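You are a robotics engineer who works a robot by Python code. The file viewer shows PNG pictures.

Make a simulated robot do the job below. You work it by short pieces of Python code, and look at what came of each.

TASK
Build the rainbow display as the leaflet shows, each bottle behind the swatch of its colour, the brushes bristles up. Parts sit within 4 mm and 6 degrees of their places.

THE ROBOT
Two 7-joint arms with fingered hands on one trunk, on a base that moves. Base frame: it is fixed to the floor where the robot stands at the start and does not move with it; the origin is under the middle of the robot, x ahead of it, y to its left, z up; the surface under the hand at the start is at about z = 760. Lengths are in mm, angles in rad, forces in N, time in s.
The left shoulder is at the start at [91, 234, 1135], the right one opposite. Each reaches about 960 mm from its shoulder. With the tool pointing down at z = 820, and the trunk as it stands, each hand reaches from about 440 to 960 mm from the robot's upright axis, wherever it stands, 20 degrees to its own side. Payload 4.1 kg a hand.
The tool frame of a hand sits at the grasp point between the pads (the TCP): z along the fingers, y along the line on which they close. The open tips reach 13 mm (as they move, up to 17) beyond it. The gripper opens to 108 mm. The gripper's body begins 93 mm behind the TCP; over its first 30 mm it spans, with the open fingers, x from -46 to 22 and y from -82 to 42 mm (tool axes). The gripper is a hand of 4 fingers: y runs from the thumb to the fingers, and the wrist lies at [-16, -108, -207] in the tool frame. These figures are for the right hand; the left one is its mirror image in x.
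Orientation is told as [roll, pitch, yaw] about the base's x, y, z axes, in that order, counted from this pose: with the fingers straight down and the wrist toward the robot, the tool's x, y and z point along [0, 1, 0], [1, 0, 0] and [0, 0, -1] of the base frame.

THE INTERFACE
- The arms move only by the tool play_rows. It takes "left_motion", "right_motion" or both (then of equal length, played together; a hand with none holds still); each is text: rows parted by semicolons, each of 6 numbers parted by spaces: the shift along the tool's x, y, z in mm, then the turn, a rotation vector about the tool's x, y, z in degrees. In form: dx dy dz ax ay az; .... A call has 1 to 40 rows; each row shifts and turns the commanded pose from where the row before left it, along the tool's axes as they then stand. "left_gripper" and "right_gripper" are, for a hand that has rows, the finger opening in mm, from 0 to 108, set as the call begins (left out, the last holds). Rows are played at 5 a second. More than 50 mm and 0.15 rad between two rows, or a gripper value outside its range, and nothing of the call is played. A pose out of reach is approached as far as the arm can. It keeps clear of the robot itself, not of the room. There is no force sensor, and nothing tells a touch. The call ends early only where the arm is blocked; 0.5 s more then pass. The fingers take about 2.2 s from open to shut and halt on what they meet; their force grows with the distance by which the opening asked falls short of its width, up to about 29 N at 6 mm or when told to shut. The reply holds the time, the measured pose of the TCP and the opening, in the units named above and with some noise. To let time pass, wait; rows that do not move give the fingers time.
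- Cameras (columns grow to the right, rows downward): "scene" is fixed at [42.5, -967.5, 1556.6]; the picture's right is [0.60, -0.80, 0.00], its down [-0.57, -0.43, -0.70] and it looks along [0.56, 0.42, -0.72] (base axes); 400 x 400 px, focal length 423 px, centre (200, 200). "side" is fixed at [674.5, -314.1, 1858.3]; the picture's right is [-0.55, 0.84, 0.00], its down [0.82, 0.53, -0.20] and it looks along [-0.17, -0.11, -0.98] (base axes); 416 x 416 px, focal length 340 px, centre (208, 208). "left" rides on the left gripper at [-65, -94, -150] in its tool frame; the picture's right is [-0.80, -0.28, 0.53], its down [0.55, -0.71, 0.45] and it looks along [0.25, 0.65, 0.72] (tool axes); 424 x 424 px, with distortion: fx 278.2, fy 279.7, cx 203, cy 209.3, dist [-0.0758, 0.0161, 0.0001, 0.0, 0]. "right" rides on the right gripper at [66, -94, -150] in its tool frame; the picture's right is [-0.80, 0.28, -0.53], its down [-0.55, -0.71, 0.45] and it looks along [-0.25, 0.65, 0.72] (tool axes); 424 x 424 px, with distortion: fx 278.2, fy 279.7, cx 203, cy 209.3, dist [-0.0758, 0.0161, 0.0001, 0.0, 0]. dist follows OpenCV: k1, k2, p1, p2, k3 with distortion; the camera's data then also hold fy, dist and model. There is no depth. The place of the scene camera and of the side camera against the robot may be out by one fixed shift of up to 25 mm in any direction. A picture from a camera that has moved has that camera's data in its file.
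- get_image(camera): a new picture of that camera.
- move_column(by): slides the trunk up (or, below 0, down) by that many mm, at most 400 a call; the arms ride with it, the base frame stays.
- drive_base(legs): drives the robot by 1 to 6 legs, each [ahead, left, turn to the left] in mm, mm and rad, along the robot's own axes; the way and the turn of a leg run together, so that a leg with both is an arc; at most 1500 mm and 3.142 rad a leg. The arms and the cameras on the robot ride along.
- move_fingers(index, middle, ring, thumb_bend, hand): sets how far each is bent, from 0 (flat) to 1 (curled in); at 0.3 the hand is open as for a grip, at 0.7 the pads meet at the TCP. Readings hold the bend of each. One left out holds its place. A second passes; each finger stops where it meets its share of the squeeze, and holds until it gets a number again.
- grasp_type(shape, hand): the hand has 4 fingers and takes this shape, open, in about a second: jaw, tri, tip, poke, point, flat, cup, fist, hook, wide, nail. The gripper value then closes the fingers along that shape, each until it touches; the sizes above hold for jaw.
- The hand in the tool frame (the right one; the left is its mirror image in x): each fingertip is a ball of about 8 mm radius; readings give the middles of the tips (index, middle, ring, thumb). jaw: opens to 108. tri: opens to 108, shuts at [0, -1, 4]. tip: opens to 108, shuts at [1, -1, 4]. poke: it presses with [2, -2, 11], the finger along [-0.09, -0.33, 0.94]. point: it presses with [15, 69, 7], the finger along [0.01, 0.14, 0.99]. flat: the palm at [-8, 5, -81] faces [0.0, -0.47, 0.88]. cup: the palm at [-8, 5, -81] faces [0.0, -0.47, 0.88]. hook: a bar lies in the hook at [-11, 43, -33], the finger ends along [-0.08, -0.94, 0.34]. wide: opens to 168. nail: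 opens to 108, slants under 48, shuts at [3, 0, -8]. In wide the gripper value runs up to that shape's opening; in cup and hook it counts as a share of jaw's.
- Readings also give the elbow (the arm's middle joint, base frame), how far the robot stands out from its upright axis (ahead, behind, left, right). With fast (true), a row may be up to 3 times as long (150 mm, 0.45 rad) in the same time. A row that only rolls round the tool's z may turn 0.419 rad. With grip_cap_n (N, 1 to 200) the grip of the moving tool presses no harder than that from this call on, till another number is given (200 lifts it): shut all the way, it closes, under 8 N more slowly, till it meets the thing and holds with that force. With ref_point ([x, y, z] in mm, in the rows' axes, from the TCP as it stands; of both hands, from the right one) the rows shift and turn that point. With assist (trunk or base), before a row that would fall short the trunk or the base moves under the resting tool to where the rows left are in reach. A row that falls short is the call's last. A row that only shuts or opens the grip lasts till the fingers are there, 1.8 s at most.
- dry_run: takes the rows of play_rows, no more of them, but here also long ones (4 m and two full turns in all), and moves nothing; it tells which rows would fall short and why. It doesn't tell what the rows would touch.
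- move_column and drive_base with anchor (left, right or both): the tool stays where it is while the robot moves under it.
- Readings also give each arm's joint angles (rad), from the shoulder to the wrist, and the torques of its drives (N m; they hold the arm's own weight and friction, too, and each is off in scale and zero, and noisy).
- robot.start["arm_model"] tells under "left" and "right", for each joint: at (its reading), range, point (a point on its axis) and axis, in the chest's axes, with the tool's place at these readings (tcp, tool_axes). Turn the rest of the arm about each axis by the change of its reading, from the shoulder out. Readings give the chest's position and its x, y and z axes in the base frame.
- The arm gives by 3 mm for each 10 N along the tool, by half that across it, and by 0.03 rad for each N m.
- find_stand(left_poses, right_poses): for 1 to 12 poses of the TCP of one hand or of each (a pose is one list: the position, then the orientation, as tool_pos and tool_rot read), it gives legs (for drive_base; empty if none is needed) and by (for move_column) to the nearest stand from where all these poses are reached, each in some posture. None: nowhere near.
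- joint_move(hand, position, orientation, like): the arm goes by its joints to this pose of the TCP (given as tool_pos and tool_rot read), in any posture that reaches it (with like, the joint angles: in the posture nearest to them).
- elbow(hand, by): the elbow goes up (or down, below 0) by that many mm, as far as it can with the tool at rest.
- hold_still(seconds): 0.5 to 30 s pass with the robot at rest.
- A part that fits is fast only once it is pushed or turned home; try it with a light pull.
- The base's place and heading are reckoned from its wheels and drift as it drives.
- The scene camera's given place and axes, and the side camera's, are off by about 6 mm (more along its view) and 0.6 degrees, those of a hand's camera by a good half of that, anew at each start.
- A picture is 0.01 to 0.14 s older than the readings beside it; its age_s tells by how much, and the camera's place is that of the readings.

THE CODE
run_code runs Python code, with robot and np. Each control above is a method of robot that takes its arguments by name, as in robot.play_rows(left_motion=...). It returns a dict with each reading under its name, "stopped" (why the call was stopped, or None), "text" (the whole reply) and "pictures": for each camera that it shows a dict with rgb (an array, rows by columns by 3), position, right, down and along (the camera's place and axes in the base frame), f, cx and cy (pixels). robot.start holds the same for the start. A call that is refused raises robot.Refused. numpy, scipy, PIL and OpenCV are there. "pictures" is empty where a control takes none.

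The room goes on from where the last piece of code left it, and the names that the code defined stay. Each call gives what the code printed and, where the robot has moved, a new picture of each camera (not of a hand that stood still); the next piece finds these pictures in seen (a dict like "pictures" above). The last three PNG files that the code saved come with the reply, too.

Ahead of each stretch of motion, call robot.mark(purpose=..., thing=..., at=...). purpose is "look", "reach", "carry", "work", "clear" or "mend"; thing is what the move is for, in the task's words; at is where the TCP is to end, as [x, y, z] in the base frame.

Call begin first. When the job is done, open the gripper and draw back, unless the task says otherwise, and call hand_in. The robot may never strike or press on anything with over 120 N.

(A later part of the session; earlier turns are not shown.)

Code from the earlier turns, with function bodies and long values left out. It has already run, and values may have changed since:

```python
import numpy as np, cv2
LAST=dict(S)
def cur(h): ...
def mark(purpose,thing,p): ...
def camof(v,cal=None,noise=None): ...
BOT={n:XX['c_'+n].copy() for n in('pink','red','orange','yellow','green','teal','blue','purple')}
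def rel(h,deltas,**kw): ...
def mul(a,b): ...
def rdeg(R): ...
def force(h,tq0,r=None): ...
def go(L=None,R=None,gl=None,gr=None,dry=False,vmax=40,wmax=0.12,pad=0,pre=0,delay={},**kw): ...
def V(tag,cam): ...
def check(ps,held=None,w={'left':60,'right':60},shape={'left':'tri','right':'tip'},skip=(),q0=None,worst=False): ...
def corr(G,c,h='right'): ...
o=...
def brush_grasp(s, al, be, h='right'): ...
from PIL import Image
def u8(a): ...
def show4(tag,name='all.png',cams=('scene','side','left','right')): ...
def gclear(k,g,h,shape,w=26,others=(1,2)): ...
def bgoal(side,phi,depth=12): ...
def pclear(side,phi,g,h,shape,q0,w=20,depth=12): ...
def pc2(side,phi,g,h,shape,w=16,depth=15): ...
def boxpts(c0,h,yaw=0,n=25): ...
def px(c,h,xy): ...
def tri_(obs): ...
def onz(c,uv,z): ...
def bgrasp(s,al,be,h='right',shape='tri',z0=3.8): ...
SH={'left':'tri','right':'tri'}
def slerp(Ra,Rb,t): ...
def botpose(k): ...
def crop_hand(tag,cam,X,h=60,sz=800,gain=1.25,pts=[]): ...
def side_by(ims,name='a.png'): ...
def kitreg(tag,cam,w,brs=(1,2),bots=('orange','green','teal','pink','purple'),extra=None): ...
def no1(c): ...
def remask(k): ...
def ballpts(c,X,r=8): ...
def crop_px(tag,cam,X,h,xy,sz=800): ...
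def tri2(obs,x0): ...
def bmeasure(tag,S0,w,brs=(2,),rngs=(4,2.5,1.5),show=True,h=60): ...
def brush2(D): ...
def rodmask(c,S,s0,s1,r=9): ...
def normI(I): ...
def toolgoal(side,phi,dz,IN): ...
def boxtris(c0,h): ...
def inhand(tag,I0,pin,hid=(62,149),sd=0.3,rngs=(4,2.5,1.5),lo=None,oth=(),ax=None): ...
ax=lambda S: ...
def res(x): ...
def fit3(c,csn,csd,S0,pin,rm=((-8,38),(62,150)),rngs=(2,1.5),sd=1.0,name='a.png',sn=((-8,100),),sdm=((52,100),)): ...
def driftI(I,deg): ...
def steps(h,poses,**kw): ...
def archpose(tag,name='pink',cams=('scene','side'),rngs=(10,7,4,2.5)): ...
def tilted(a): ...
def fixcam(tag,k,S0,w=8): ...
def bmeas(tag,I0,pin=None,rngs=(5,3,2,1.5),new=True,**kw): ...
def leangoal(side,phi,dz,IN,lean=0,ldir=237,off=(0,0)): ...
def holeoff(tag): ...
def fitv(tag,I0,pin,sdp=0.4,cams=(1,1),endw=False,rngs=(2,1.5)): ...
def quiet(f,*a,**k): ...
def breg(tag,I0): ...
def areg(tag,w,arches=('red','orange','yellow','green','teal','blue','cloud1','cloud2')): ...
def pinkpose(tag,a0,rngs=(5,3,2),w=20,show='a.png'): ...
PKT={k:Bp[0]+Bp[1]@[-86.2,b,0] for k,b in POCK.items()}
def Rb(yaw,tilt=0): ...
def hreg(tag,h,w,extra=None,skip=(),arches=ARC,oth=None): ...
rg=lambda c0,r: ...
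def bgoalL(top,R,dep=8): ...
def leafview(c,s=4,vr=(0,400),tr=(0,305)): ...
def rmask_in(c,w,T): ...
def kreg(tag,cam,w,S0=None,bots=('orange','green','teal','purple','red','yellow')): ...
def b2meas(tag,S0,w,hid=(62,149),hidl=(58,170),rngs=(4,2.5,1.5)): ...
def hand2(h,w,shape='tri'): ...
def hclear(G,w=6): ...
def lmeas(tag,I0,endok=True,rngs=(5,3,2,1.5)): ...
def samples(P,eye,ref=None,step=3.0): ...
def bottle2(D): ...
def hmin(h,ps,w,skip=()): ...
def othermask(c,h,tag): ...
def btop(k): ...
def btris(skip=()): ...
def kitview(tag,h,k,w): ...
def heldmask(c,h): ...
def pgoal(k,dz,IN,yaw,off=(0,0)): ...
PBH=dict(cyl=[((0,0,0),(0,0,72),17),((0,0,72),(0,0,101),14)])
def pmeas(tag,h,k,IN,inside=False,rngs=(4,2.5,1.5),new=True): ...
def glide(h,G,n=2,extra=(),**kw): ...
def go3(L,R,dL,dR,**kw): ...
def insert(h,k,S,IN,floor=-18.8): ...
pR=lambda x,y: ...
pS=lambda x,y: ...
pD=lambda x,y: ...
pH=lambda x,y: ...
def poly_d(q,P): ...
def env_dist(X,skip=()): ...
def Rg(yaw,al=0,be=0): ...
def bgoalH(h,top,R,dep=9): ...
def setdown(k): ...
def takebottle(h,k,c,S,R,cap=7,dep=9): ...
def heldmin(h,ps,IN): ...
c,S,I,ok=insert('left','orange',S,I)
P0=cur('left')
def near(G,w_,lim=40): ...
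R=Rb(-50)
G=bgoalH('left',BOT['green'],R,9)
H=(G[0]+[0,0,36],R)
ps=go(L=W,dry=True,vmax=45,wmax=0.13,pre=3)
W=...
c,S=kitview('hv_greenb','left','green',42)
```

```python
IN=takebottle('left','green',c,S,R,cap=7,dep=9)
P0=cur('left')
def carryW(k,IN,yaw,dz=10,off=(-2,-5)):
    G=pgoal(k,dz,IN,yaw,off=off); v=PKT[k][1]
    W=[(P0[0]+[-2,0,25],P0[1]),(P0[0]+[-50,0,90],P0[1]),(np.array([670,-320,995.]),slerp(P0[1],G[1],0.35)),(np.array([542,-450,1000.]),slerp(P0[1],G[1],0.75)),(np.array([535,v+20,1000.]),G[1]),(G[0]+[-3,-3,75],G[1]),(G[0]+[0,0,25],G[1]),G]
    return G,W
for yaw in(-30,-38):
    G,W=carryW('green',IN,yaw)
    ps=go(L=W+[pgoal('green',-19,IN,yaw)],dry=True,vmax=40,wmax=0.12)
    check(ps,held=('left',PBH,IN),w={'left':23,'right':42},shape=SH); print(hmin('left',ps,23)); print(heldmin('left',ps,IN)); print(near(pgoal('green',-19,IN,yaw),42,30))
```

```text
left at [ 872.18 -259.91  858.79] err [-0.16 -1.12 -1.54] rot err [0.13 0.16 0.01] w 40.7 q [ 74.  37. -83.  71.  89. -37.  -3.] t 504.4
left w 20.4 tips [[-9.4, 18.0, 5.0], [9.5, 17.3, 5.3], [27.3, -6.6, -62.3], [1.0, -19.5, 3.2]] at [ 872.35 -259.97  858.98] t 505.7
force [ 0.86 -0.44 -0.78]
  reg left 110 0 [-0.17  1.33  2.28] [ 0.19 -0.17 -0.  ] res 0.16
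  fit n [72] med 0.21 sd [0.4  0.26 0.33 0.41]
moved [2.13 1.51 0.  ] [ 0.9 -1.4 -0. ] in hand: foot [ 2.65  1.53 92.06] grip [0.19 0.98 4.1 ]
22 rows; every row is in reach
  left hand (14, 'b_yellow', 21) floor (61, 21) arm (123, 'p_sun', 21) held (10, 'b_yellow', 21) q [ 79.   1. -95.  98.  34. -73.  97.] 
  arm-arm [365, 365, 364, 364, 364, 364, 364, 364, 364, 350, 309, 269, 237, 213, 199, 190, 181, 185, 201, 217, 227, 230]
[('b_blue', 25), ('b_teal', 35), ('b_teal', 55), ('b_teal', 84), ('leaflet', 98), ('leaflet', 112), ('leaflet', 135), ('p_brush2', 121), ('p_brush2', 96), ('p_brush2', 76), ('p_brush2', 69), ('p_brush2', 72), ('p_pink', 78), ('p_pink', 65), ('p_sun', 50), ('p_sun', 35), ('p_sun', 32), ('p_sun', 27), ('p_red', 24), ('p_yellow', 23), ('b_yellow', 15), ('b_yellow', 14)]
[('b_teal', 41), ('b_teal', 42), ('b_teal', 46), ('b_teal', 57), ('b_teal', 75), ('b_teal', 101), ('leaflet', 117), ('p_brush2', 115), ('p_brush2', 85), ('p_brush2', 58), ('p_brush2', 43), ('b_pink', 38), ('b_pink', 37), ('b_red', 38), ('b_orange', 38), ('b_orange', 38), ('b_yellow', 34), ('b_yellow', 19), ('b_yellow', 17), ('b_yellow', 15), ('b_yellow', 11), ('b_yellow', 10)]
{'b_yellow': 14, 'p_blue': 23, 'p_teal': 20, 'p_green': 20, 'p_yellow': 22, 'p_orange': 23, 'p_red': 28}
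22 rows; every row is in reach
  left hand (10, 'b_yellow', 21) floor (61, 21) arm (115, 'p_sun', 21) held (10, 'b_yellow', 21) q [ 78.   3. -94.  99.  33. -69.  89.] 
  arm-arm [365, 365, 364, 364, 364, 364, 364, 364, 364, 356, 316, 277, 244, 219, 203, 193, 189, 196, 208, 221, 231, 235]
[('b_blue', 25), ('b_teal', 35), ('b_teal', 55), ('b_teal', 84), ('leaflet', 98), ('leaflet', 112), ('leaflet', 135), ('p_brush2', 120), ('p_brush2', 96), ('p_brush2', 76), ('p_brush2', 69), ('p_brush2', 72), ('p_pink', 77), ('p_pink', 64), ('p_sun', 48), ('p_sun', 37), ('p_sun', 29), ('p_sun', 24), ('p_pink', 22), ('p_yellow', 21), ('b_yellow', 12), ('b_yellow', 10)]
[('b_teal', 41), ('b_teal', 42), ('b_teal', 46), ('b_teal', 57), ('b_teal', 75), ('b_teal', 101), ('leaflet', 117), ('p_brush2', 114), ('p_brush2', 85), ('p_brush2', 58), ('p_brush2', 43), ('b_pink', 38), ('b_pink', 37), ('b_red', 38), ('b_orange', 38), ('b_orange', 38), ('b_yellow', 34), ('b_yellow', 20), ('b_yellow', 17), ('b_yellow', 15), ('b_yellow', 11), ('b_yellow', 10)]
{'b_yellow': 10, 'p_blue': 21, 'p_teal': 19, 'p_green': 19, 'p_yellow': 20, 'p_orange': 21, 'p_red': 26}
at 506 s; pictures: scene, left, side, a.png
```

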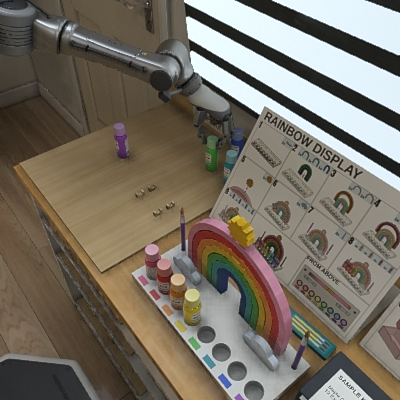

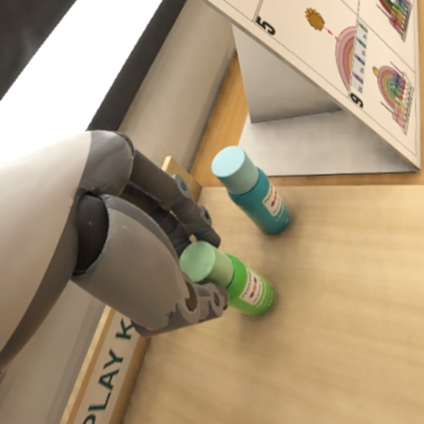

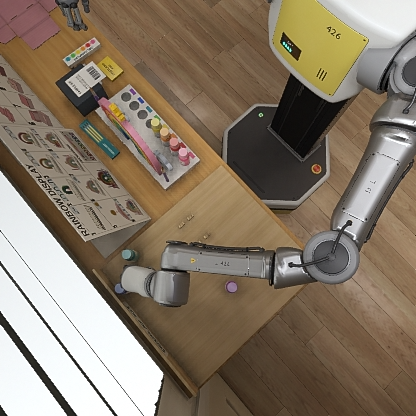

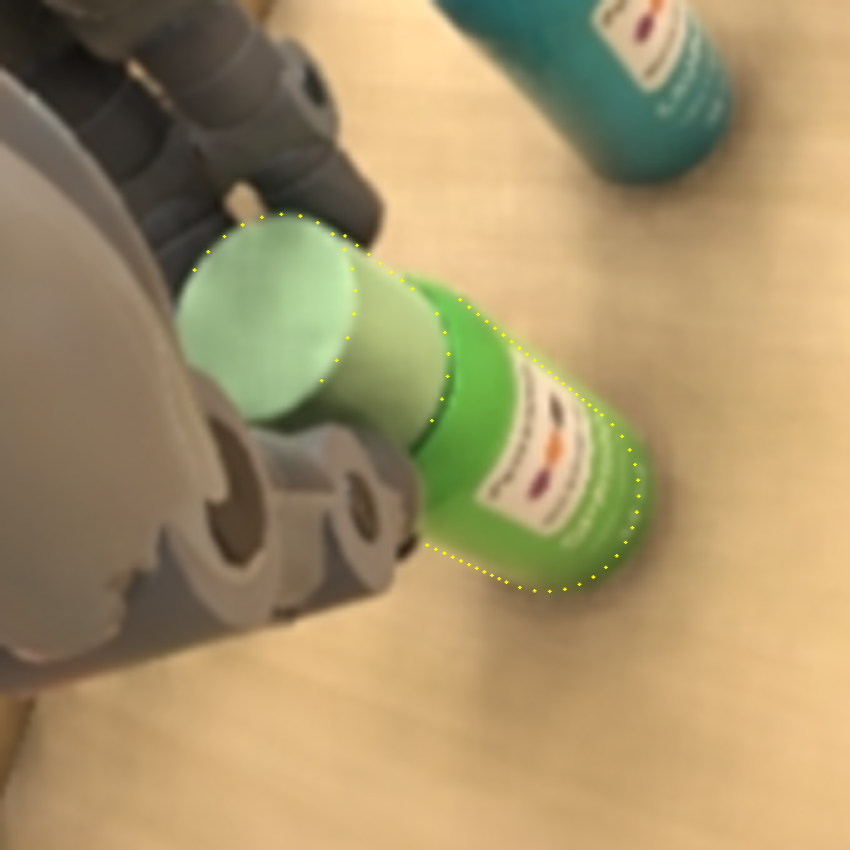

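```python
IN=(np.array([0.,0.5,91.5]),np.diag([1.,-1,-1])); yaw=-30
def carryW(k,IN,yaw,dz=10,off=(-2,-5)):
    G=pgoal(k,dz,IN,yaw,off=off); v=PKT[k][1]
    W=[(P0[0]+[-2,0,25],P0[1]),(P0[0]+[-50,0,90],P0[1]),(np.array([670,-320,995.]),slerp(P0[1],G[1],0.35)),(np.array([538,-450,1000.]),slerp(P0[1],G[1],0.75)),(np.array([526,v+20,998.]),G[1]),(G[0]+[-8,-4,72],G[1]),(G[0]+[0,0,25],G[1]),G]
    return G,W
G,W=carryW('green',IN,yaw); ps=go(L=W,dry=True,vmax=38,wmax=0.12); print(hmin('left',ps,23)); print(heldmin('left',ps,IN))
assert min(x[1] for x in hmin('left',ps,23))>=14 and min(x[1] for x in heldmin('left',ps,IN))>=13
mark('carry','green bottle',pgoal('green',-19,IN,yaw)[0]); go(L=W,vmax=38,wmax=0.12)
c,S,IN2=pmeas('pre_greenb','left','green',IN,rngs=(9,6,4,2.5,1.5))
```

```text
22 rows; every row is in reach
[('b_blue', 26), ('b_teal', 35), ('b_teal', 57), ('b_teal', 84), ('leaflet', 98), ('leaflet', 111), ('leaflet', 132), ('p_brush2', 126), ('p_brush2', 102), ('p_brush2', 81), ('p_brush2', 70), ('p_brush2', 72), ('p_brush2', 79), ('p_pink', 75), ('p_pink', 65), ('p_sun', 49), ('p_sun', 43), ('p_sun', 39), ('p_sun', 31), ('p_red', 25), ('p_yellow', 23), ('p_yellow', 23)]
[('b_teal', 40), ('b_teal', 41), ('b_teal', 47), ('b_teal', 59), ('b_teal', 77), ('b_teal', 100), ('leaflet', 116), ('p_brush2', 119), ('p_brush2', 91), ('p_brush2', 65), ('p_brush2', 47), ('b_pink', 43), ('b_pink', 38), ('b_pink', 38), ('b_red', 38), ('b_orange', 37), ('b_yellow', 37), ('b_yellow', 28), ('b_yellow', 22), ('b_yellow', 17), ('b_yellow', 15), ('b_yellow', 15)]
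left at [ 544.94 -644.02  888.96] err [ 0.72 -0.74 -0.59] rot err [-0.01  0.02 -0.2 ] w 19.4 q [ 81.   0. -92. 100.  36. -77.  95.] t 510.6
green foot rel pocket [-1.54 -8.32  9.98] tilt [-1.45  0.02] | in hand foot [-0.34  1.56 90.25] change [-0.34  1.06 -1.25] n [79, 87, 53] true-reading [-1.54 -1.83 -0.69]
at 511 s; pictures: scene, left, side, a.png
```

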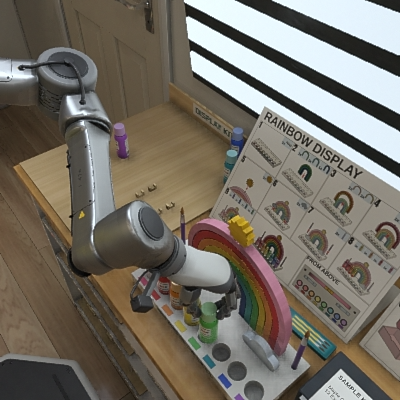

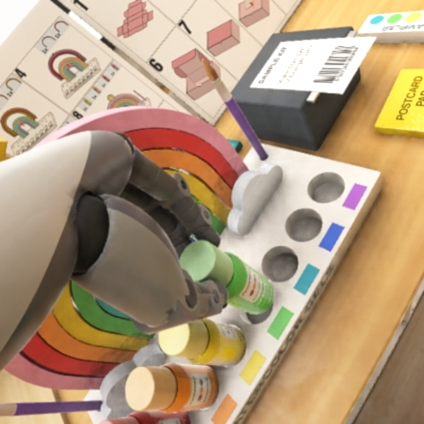

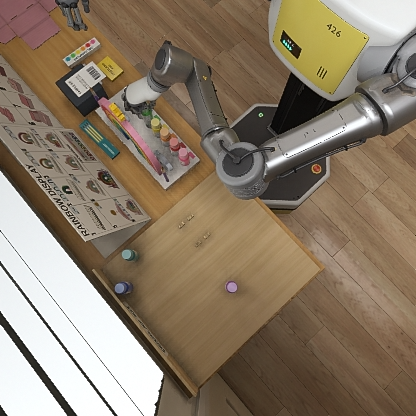

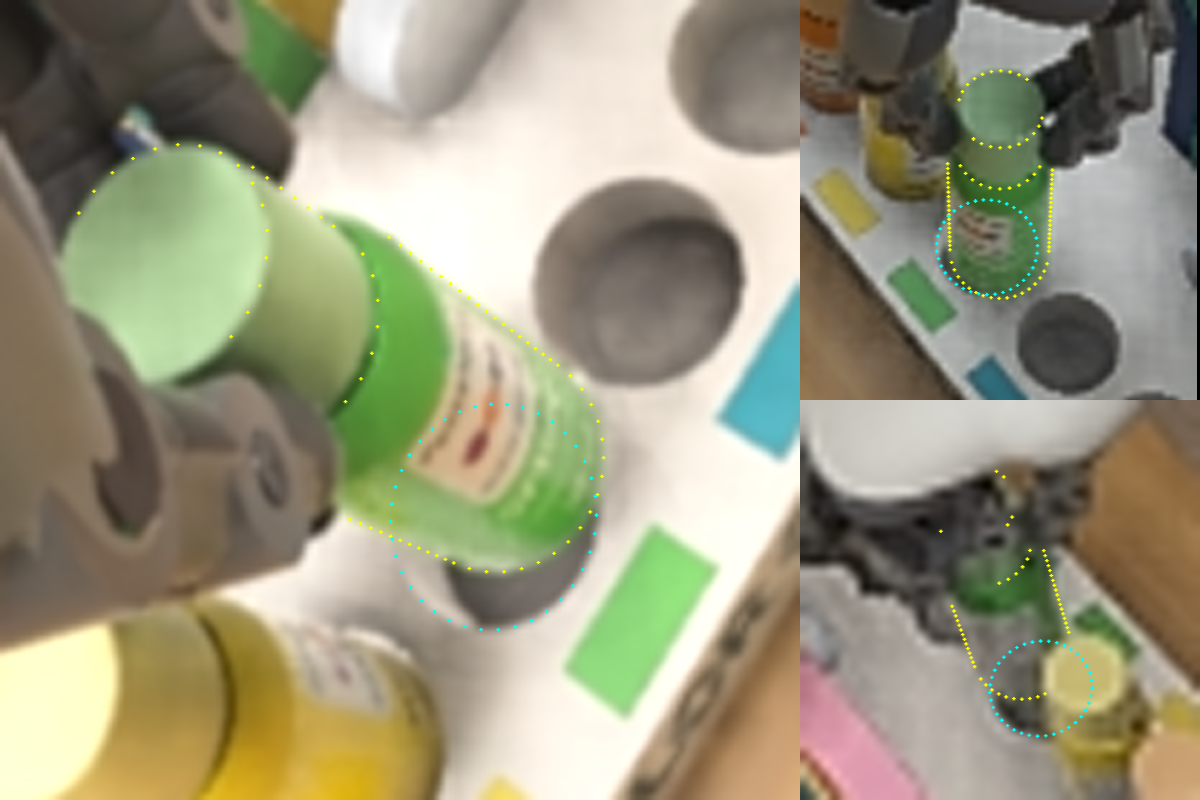

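```python
G=corr(pgoal('green',3.0,IN2,yaw),c,'left'); print(G[0]-cur('left')[0])
glide('left',G)
c,S,I=pmeas('al_greenb','left','green',IN2,rngs=(3,2,1.5))
```

```text
[ 3.84  8.3  -7.  ]
left at [ 547.79 -635.78  881.44] w 20.1 tips [[-9.0, 18.0, 3.9], [9.0, 17.0, 4.5], [27.1, -5.0, -71.1], [0.8, -19.4, 3.0]] t 511.5 None
green foot rel pocket [-2.41 -1.03  3.26] tilt [1.87 0.89] | in hand foot [-3.   -0.5  90.14] change [-2.67 -2.06 -0.11] n [80, 90, 43] true-reading [-0.03 -1.36 -0.03]
at 512 s; pictures: scene, left, side, a.png
```

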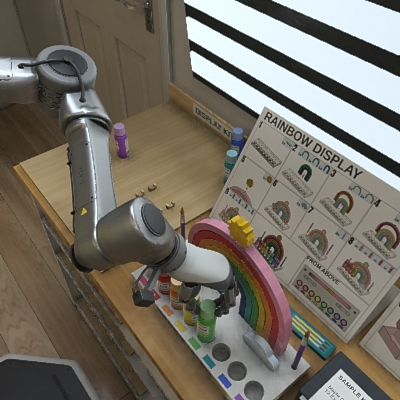

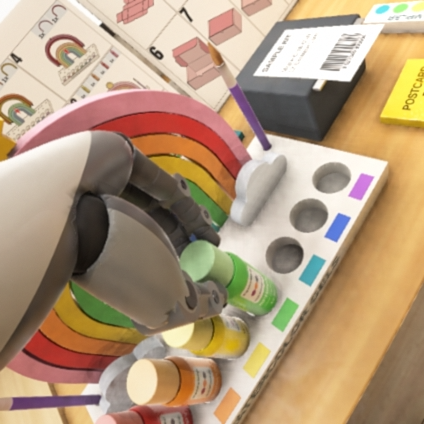

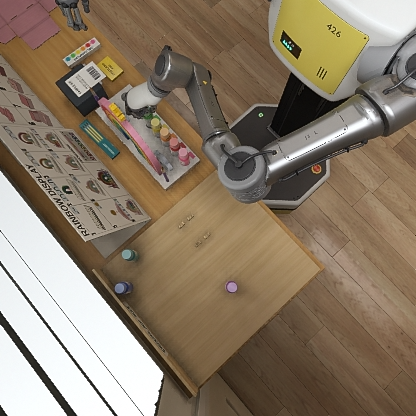

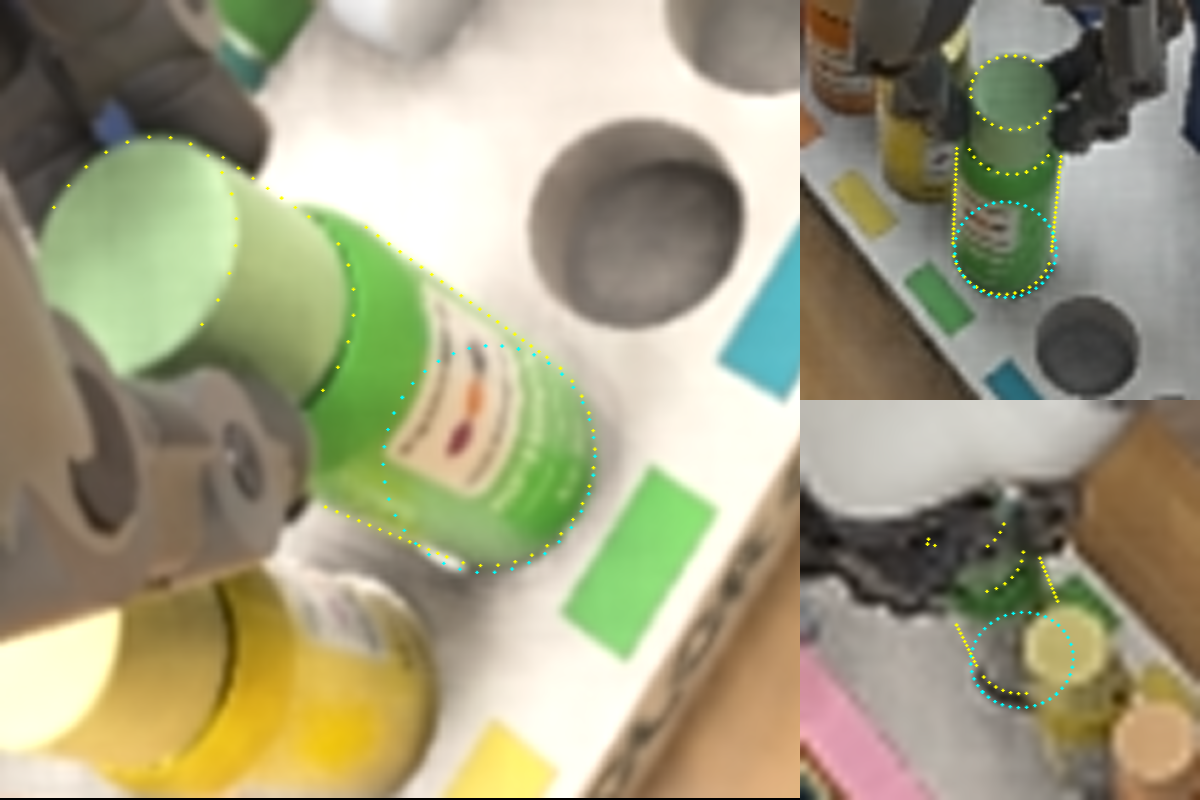

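```python
ims=[]
for t in('grip_greenb','pre_greenb','al_greenb'):
    a=V(t,'left')['rgb'] if 'rgb' in V(t,'left') else camof(V(t,'left'))['rgb']
    im=Image.fromarray(a[225:335,175:295]).resize((120*5,110*5),Image.BICUBIC); d=ImageDraw.Draw(im)
    for x in range(0,600,100): d.line([(x,0),(x,550)],fill=(255,0,0))
    for y in range(0,550,100): d.line([(0,y),(600,y)],fill=(255,0,0))
    ims.append(im)
o=Image.new('RGB',(1800,550)); [o.paste(x,(600*i,0)) for i,x in enumerate(ims)]; o.save('b.png')
for t in('pre_greenb','al_greenb'):
    for I0 in (I,IN2): pmeas(t,'left','green',I0,rngs=(4,3,2,1.5),new=False)
```

```text
Traceback (most recent call last):
  File "code320", line 4, in <module>
    im=Image.fromarray(a[225:335,175:295]).resize((120*5,110*5),Image.BICUBIC); d=ImageDraw.Draw(im)
       ~~~~~~~~~~~~~~~^^^^^^^^^^^^^^^^^^^^
TypeError: Cannot handle this data type: (1, 1, 3), <f4
at 512 s; pictures: none, as the robot has not moved
```

```python
ims=[]
for t in('grip_greenb','pre_greenb','al_greenb'):
    a=V(t,'left')['rgb'] if 'rgb' in V(t,'left') else camof(V(t,'left'))['rgb']
    a=np.clip(a*(255 if a.max()<=1.5 else 1),0,255).astype(np.uint8)
    im=Image.fromarray(a[225:335,175:295]).resize((120*5,110*5),Image.BICUBIC); d=ImageDraw.Draw(im)
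    for x in range(0,600,100): d.line([(x,0),(x,550)],fill=(255,0,0))
    for y in range(0,550,100): d.line([(0,y),(600,y)],fill=(255,0,0))
    ims.append(im)
o=Image.new('RGB',(1800,550)); [o.paste(x,(600*i,0)) for i,x in enumerate(ims)]; o.save('b.png')
for t in('pre_greenb','al_greenb'):
    for I0 in (I,IN2): pmeas(t,'left','green',I0,rngs=(4,3,2,1.5),new=False)
```

```text
Traceback (most recent call last):
  File "code321", line 5, in <module>
    im=Image.fromarray(a[225:335,175:295]).resize((120*5,110*5),Image.BICUBIC); d=ImageDraw.Draw(im)
                                                                                  ^^^^^^^^^
NameError: name 'ImageDraw' is not defined
at 512 s; pictures: none, as the robot has not moved
```

```python
from PIL import ImageDraw
ims=[]
for t in('grip_greenb','pre_greenb','al_greenb'):
    a=V(t,'left')['rgb'] if 'rgb' in V(t,'left') else camof(V(t,'left'))['rgb']
    a=np.clip(a*(255 if a.max()<=1.5 else 1),0,255).astype(np.uint8)
    im=Image.fromarray(a[225:335,175:295]).resize((120*5,110*5),Image.BICUBIC); d=ImageDraw.Draw(im)
    for x in range(0,600,100): d.line([(x,0),(x,550)],fill=(255,0,0))
    for y in range(0,550,100): d.line([(0,y),(600,y)],fill=(255,0,0))
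    ims.append(im)
o=Image.new('RGB',(1800,550)); [o.paste(x,(600*i,0)) for i,x in enumerate(ims)]; o.save('b.png')
for t in('pre_greenb','al_greenb'):
    for I0 in (I,IN2): pmeas(t,'left','green',I0,rngs=(4,3,2,1.5),new=False)
```

```text
green foot rel pocket [-1.62 -8.34 10.2 ] tilt [-1.5   0.04] | in hand foot [-0.37  1.5  90.03] change [ 2.63  2.01 -0.11] n [79, 89, 53] true-reading [ -4.39 -10.06   6.84]
Traceback (most recent call last):
  File "code322", line 12, in <module>
    for I0 in (I,IN2): pmeas(t,'left','green',I0,rngs=(4,3,2,1.5),new=False)
                       ~~~~~^^^^^^^^^^^^^^^^^^^^^^^^^^^^^^^^^^^^^^^^^^^^^^^^
  File "code286", line 22, in pmeas
    ims.append(Image.fromarray(overlay(cc,[v1,proj(cc,rg(PKT[k],17.7))],(uv[0]-hh,uv[1]-hh,uv[0]+hh,uv[1]+hh),sz/(2*hh),None,1.1)).crop((0,0,sz,sz)))
                                                      ~~^^^^^^^^^^^^^
  File "code260", line 13, in <lambda>
    a=np.linspace(0,6.28,40); rg=lambda c0,r:c0+r*np.c_[np.cos(a),np.sin(a),a*0]
                                             ~~^~~~~~~~~~~~~~~~~~~~~~~~~~~~~~~~~
ValueError: operands could not be broadcast together with shapes (3,) (424,424,9)
at 512 s; pictures: b.png
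```

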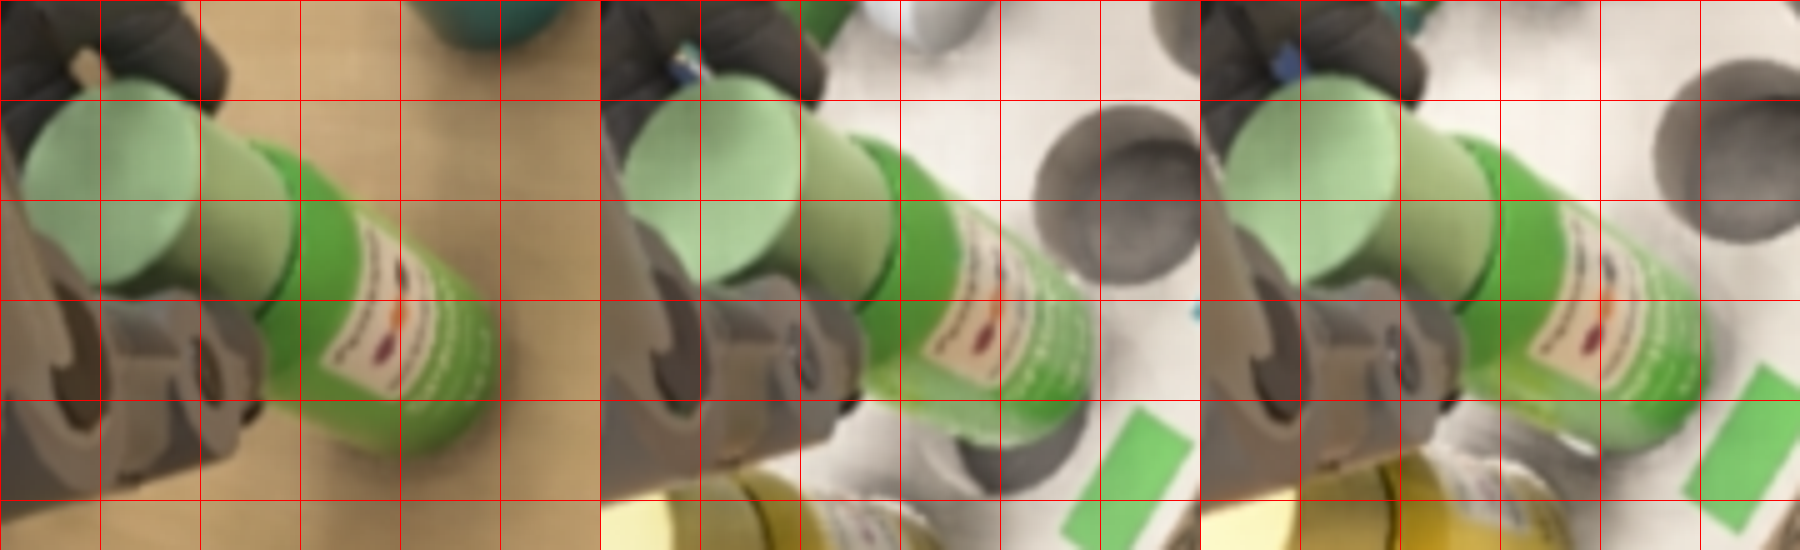

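```python
_aa=np.linspace(0,6.28,40)
def rg(c0,r,_aa=_aa): return c0+r*np.c_[np.cos(_aa),np.sin(_aa),_aa*0]
a=_aa
c,S,I2=pmeas('al2_greenb','left','green',I,rngs=(4,3,2,1.5))
print(LAST['left_joint torques'], LAST['left_fingertips'], LAST['left_width'])
```

```text
green foot rel pocket [-2.99 -0.86  3.16] tilt [2.23 0.72] | in hand foot [-3.12 -1.1  90.24] change [-0.12 -0.6   0.1 ] n [80, 89, 44] true-reading [-0.03 -1.39 -0.04]
[22.3, -0.71, 8.02, 1.34, -1.11, 0.01, 0.0] [[-9.0, 18.0, 3.9], [9.0, 17.0, 4.5], [27.1, -5.0, -71.1], [0.8, -19.4, 3.0]] 20.1
at 512 s; pictures: a.png
```

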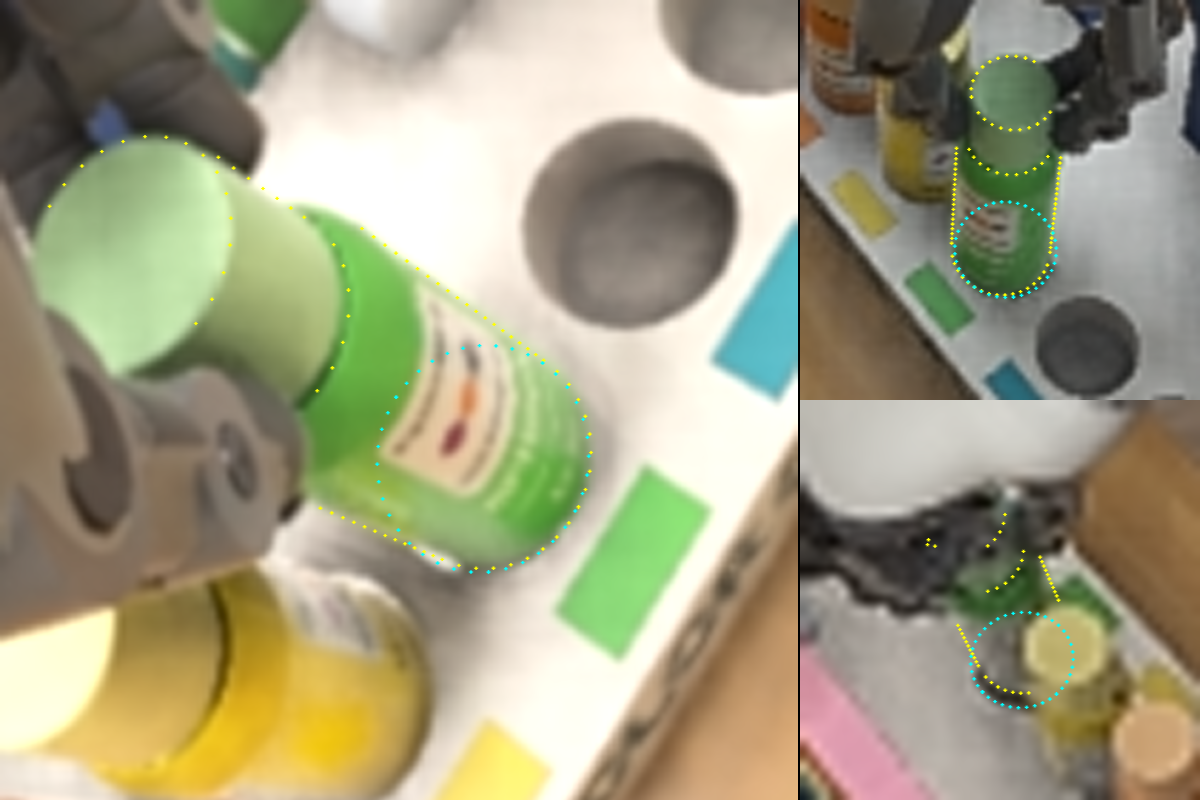

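```python
Ib=(I[0]*0.7+IN2[0]*0.3, slerp(I[1],IN2[1],0.3)); print(mul(c['tool'],Ib)[0]-PKT['green'])
G=corr(pgoal('green',2.7,Ib,yaw),c,'left'); print(G[0]-cur('left')[0],rdeg(G[1]@cur('left')[1].T))
tq=np.array(LAST['left_joint torques'])
glide('left',G,n=1,extra=[(0,0,-1),(0,0,-3),(0,0,-4)]); print(force('left',tq))
c,S,I3=pmeas('ins_greenb','left','green',Ib,inside=True,rngs=(3,2,1.5))
```

```text
[-1.47 -0.67  3.2 ]
[-0.53 -0.36 -0.43] [ 0.65 -1.28 -0.14]
left at [ 548.19 -636.51  874.11] w 19.2 tips [[-10.3, 18.3, 4.5], [9.0, 17.0, 4.5], [27.1, -5.0, -71.1], [0.8, -19.4, 3.0]] t 512.8 None
[-0.87  0.74  0.73]
green foot rel pocket [-1.13  0.44 -4.52] tilt [ 0.69 -0.58] | in hand foot [-2.31 -1.04 90.3 ] change [-0.11 -1.15  0.13] n [63, 70, 30] true-reading [-0.63 -1.3  -0.27]
at 513 s; pictures: scene, left, side, a.png
```

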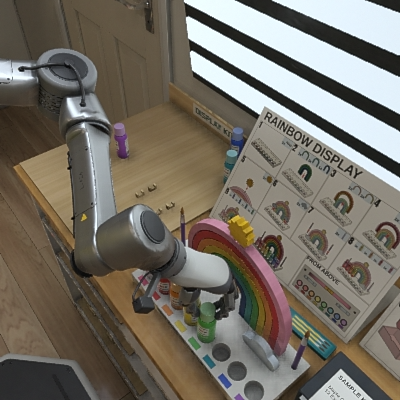

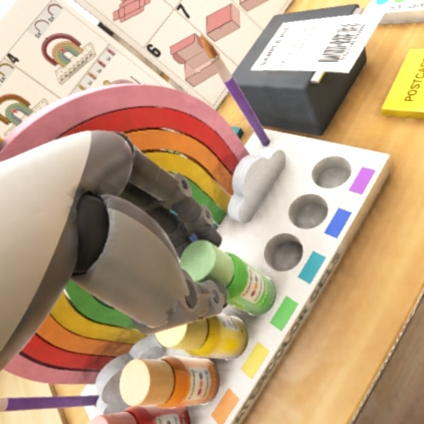

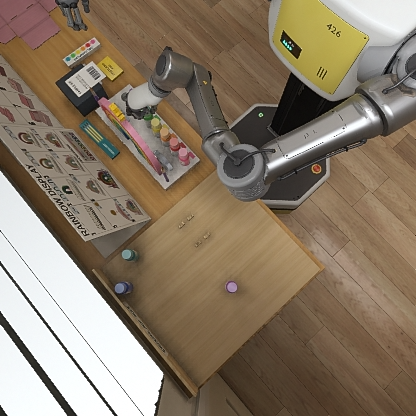

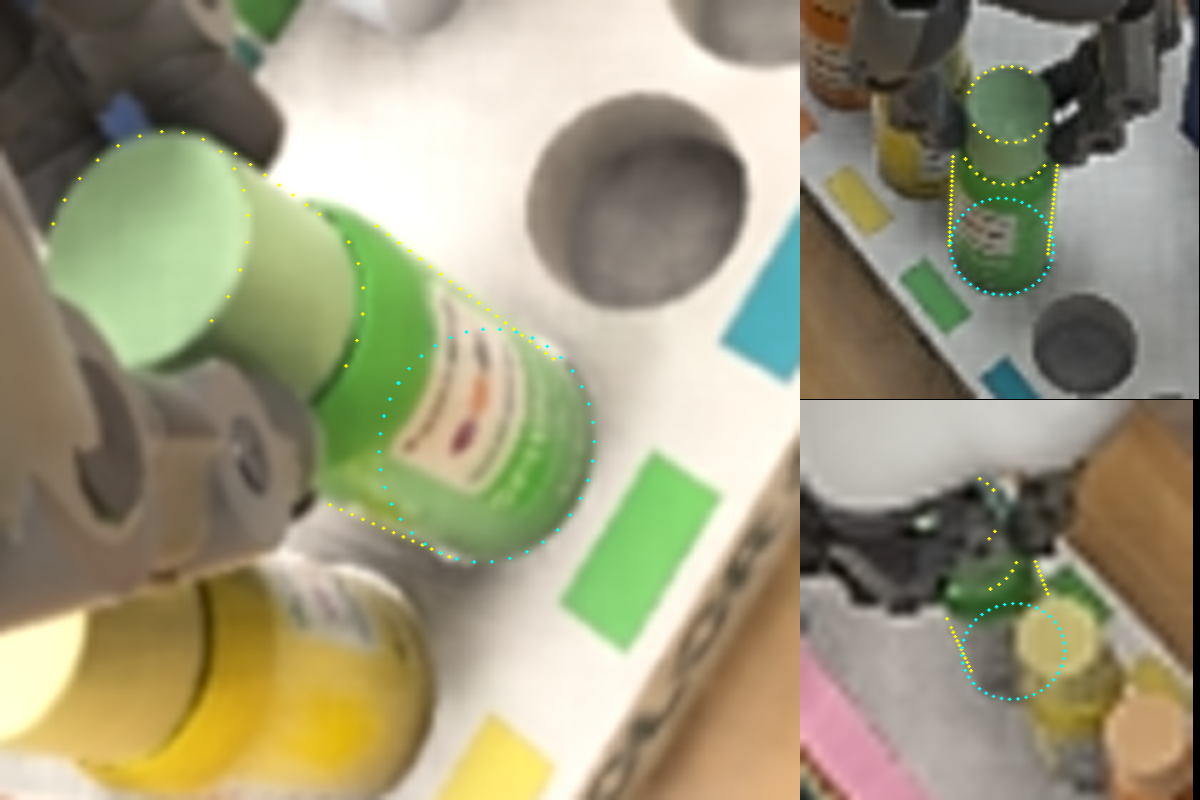

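```python
def seat(h,k,S2,I2,floor=-19.0):
    tq=np.array(LAST[h+'_joint torques']); d=S2[0]-PKT[k]
    g=S2[0]+S2[1][:,2]*88-PKT[k]; dz=floor-d[2]; print('cap offset',g[:2])
    rel(h,[(-g[0]*.3,-g[1]*.3,dz*.33),(-g[0]*.3,-g[1]*.3,dz*.4),(0,0,dz*.27)]); print('force',force(h,tq))
    return pmeas('seat_'+k+'b',h,k,I2,inside=True,rngs=(3,2,1.5))
c,S,I=seat('left','green',S,I3)
```

```text
cap offset [-0.07 -0.45]
left at [ 547.77 -636.21  860.42] w 18.7 tips [[-10.3, 18.3, 4.5], [9.0, 17.0, 4.5], [27.1, -5.0, -71.1], [0.2, -19.6, 3.0]] tq [21.54, -0.76, 7.7, 1.48, -1.25, -0.05, 0.06] t 513.9
force [ 0.6  -0.41 -0.04]
green foot rel pocket [ -1.78   0.84 -17.94] tilt [ 0.99 -0.7 ] | in hand foot [-2.45 -1.79 89.88] change [-0.14 -0.75 -0.41] n [54, 60, 18] true-reading [-0.17 -1.42 -0.41]
at 514 s; pictures: scene, left, side, a.png
```

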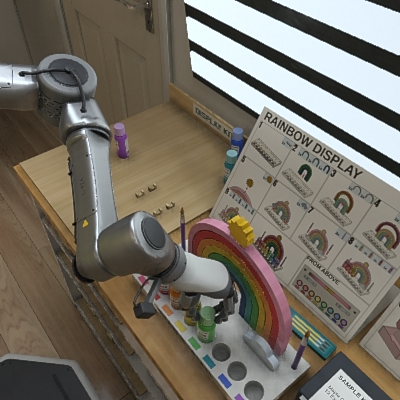

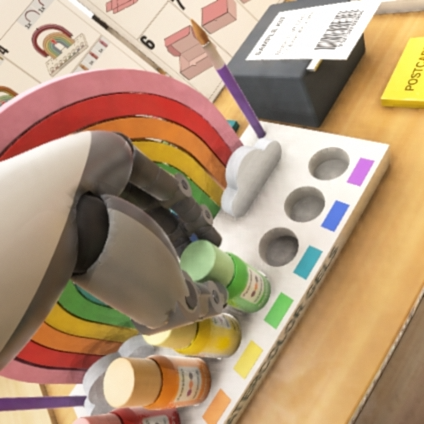

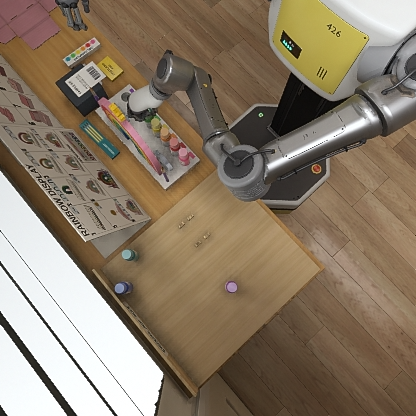

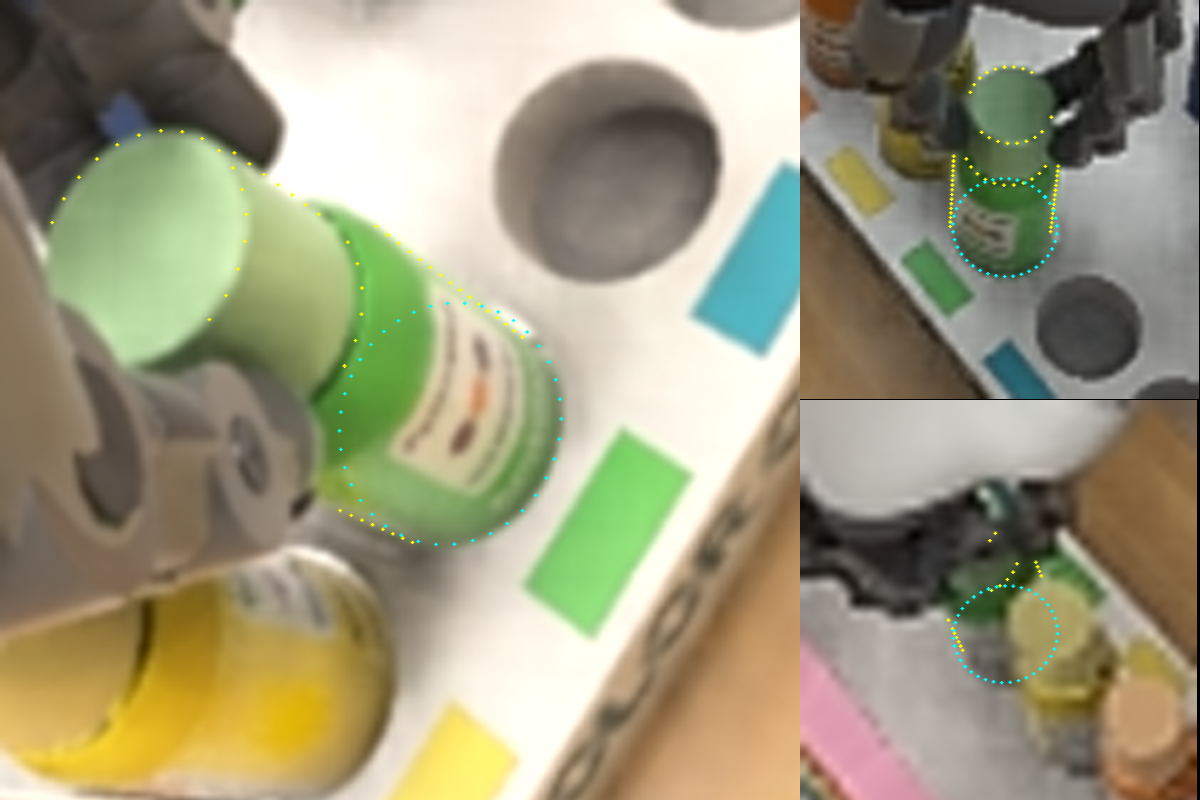

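```python
setdown('green'); P0=cur('left'); print(near(P0,42,25))
for yaw_ in(-75,-60,-45,-30,-15,0):
    G=bgoalH('left',BOT['teal'],Rb(yaw_),9); print('pick',yaw_,near(G,42,70),near((G[0]+[0,0,60],G[1]),42,70))
R=Rb(-30); G=bgoalH('left',BOT['teal'],R,9); H=(G[0]+[0,0,36],R)
W=[(P0[0]+[-1,0,18],P0[1]),(P0[0]+[-8,1,46],P0[1]),(np.array([528,-560,950.]),slerp(P0[1],R,0.3)),(np.array([545,-440,970.]),slerp(P0[1],R,0.5)),(np.array([680,-320,965.]),slerp(P0[1],R,0.85)),(H[0]+[-28,8,28],R),H]
ps=go(L=W,dry=True,vmax=45,wmax=0.13,pre=3)
check(ps,w={'left':42,'right':42},shape=SH); print(hmin('left',ps,42))
```

```text
{'b_yellow': 11, 'b_green': 7, 'p_blue': 21, 'p_teal': 18, 'p_green': 18, 'p_yellow': 21, 'p_orange': 23}
pick -75 {'b_teal': 7, 'b_blue': 49, 'leaflet': 3, 'pane': 57} {'b_teal': 41, 'leaflet': 3, 'pane': 57}
pick -60 {'b_teal': 7, 'b_blue': 43, 'leaflet': 8, 'wall': 69, 'pane': 54, 'kitback': 69} {'b_teal': 41, 'leaflet': 8, 'wall': 69, 'pane': 54}
pick -45 {'b_teal': 7, 'b_blue': 42, 'leaflet': 12, 'wall': 68, 'pane': 54, 'kitback': 64} {'b_teal': 41, 'leaflet': 12, 'wall': 68, 'pane': 53}
pick -30 {'b_teal': 7, 'b_blue': 38, 'leaflet': 19, 'pane': 57, 'kitback': 60} {'b_teal': 41, 'leaflet': 19, 'pane': 56}
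pick -15 {'b_teal': 7, 'b_blue': 35, 'leaflet': 27, 'wall': 69, 'pane': 57, 'kitback': 59} {'b_teal': 41, 'b_blue': 67, 'leaflet': 27, 'wall': 69, 'pane': 54}
pick 0 {'b_teal': 7, 'b_blue': 36, 'leaflet': 33, 'wall': 70, 'pane': 58, 'kitback': 60} {'b_teal': 41, 'b_blue': 64, 'leaflet': 33, 'wall': 70, 'pane': 55}
19 rows; every row is in reach
  left hand (7, 'b_green', 0) floor (60, 0) arm (124, 'p_sun', 0) held None q [ 78.  33. -88.  77.  61. -41.  45.] 
  arm-arm [230, 230, 230, 224, 204, 200, 199, 211, 232, 264, 307, 350, 364, 364, 364, 364, 364, 364, 364]
[('b_green', 7), ('b_green', 7), ('b_green', 7), ('b_green', 7), ('b_green', 28), ('p_red', 35), ('p_pink', 38), ('p_pink', 43), ('p_pink', 58), ('p_brush2', 46), ('p_brush2', 39), ('p_brush2', 60), ('p_brush2', 93), ('leaflet', 120), ('leaflet', 86), ('leaflet', 53), ('leaflet', 29), ('leaflet', 22), ('leaflet', 19)]
at 514 s; pictures: scene, side
```

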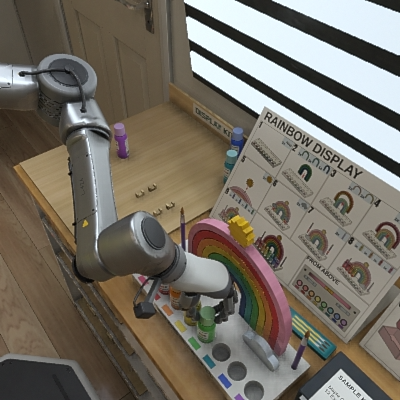

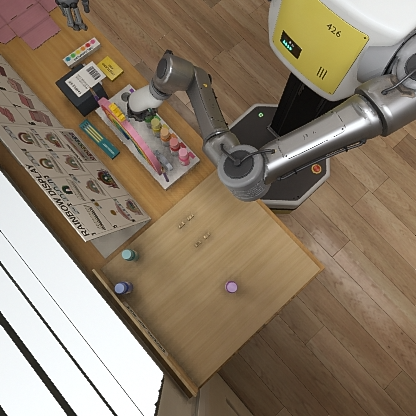

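```python
R=Rb(-18); G=bgoalH('left',BOT['teal'],R,9); H=(G[0]+[0,0,36],R)
W=[(P0[0]+[-1,0,18],P0[1]),(P0[0]+[-8,1,46],P0[1]),(np.array([528,-560,950.]),slerp(P0[1],R,0.1)),(np.array([543,-440,972.]),slerp(P0[1],R,0.3)),(np.array([680,-315,965.]),slerp(P0[1],R,0.75)),(H[0]+[-28,10,28],R),H]
ps=go(L=W+[G],dry=True,vmax=45,wmax=0.13,pre=3); check(ps,w={'left':42,'right':42},shape=SH); m_=hmin('left',ps,42); print(m_)
assert min(x[1] for x in m_[5:-2])>=18
mark('clear','green bottle',W[1][0]); go(L=W[:2],gl=42,vmax=25,pre=3)
mark('reach','teal bottle',G[0]); go(L=W[2:],vmax=45,wmax=0.13)
c,S=kitview('hv_tealb','left','teal',42)
```

```text
20 rows; every row is in reach
  left hand (7, 'b_green', 0) floor (60, 0) arm (124, 'p_sun', 0) held None q [ 74.  30. -87.  75.  49. -47.  62.] 
  arm-arm [230, 230, 230, 224, 204, 200, 198, 209, 226, 257, 298, 340, 364, 364, 364, 364, 364, 364, 365, 365]
[('b_green', 7), ('b_green', 7), ('b_green', 7), ('b_green', 7), ('b_green', 27), ('p_red', 34), ('p_pink', 37), ('p_pink', 44), ('p_pink', 60), ('p_brush2', 49), ('p_brush2', 42), ('p_brush2', 62), ('p_brush2', 96), ('leaflet', 128), ('leaflet', 95), ('leaflet', 61), ('leaflet', 38), ('b_teal', 26), ('b_teal', 7), ('b_teal', 7)]
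left at [ 540.16 -635.09  907.04] err [0.39 0.12 0.62] rot err [-0.09  0.03  0.24] w 40.7 q [ 83.   2. -91. 103.  38. -79.  96.] t 516.7
left at [ 874.67 -335.4   897.27] err [ 2.35 -1.42  0.07] rot err [-0.03 -0.04 -0.31] w 40.7 q [ 78.  32. -88.  78.  53. -48.  62.] t 520.4
numpy/_core/fromnumeric.py:3860: RuntimeWarning: Mean of empty slice.
  return _methods._mean(a, axis=axis, dtype=dtype,
numpy/_core/_methods.py:144: RuntimeWarning: invalid value encountered in scalar divide
  ret = ret.dtype.type(ret / rcount)
  reg left 0 0 [0. 0. 0.] [0. 0. 0.] res nan
  fit n [91] med 0.28 sd [0.11 0.11]
teal [ 872.84 -333.98  769.2 ] was [ 872.9 -334.8  870.2] true-reading [-0.   -0.01 -0.01]
at 520 s; pictures: scene, left, side, a.png
```

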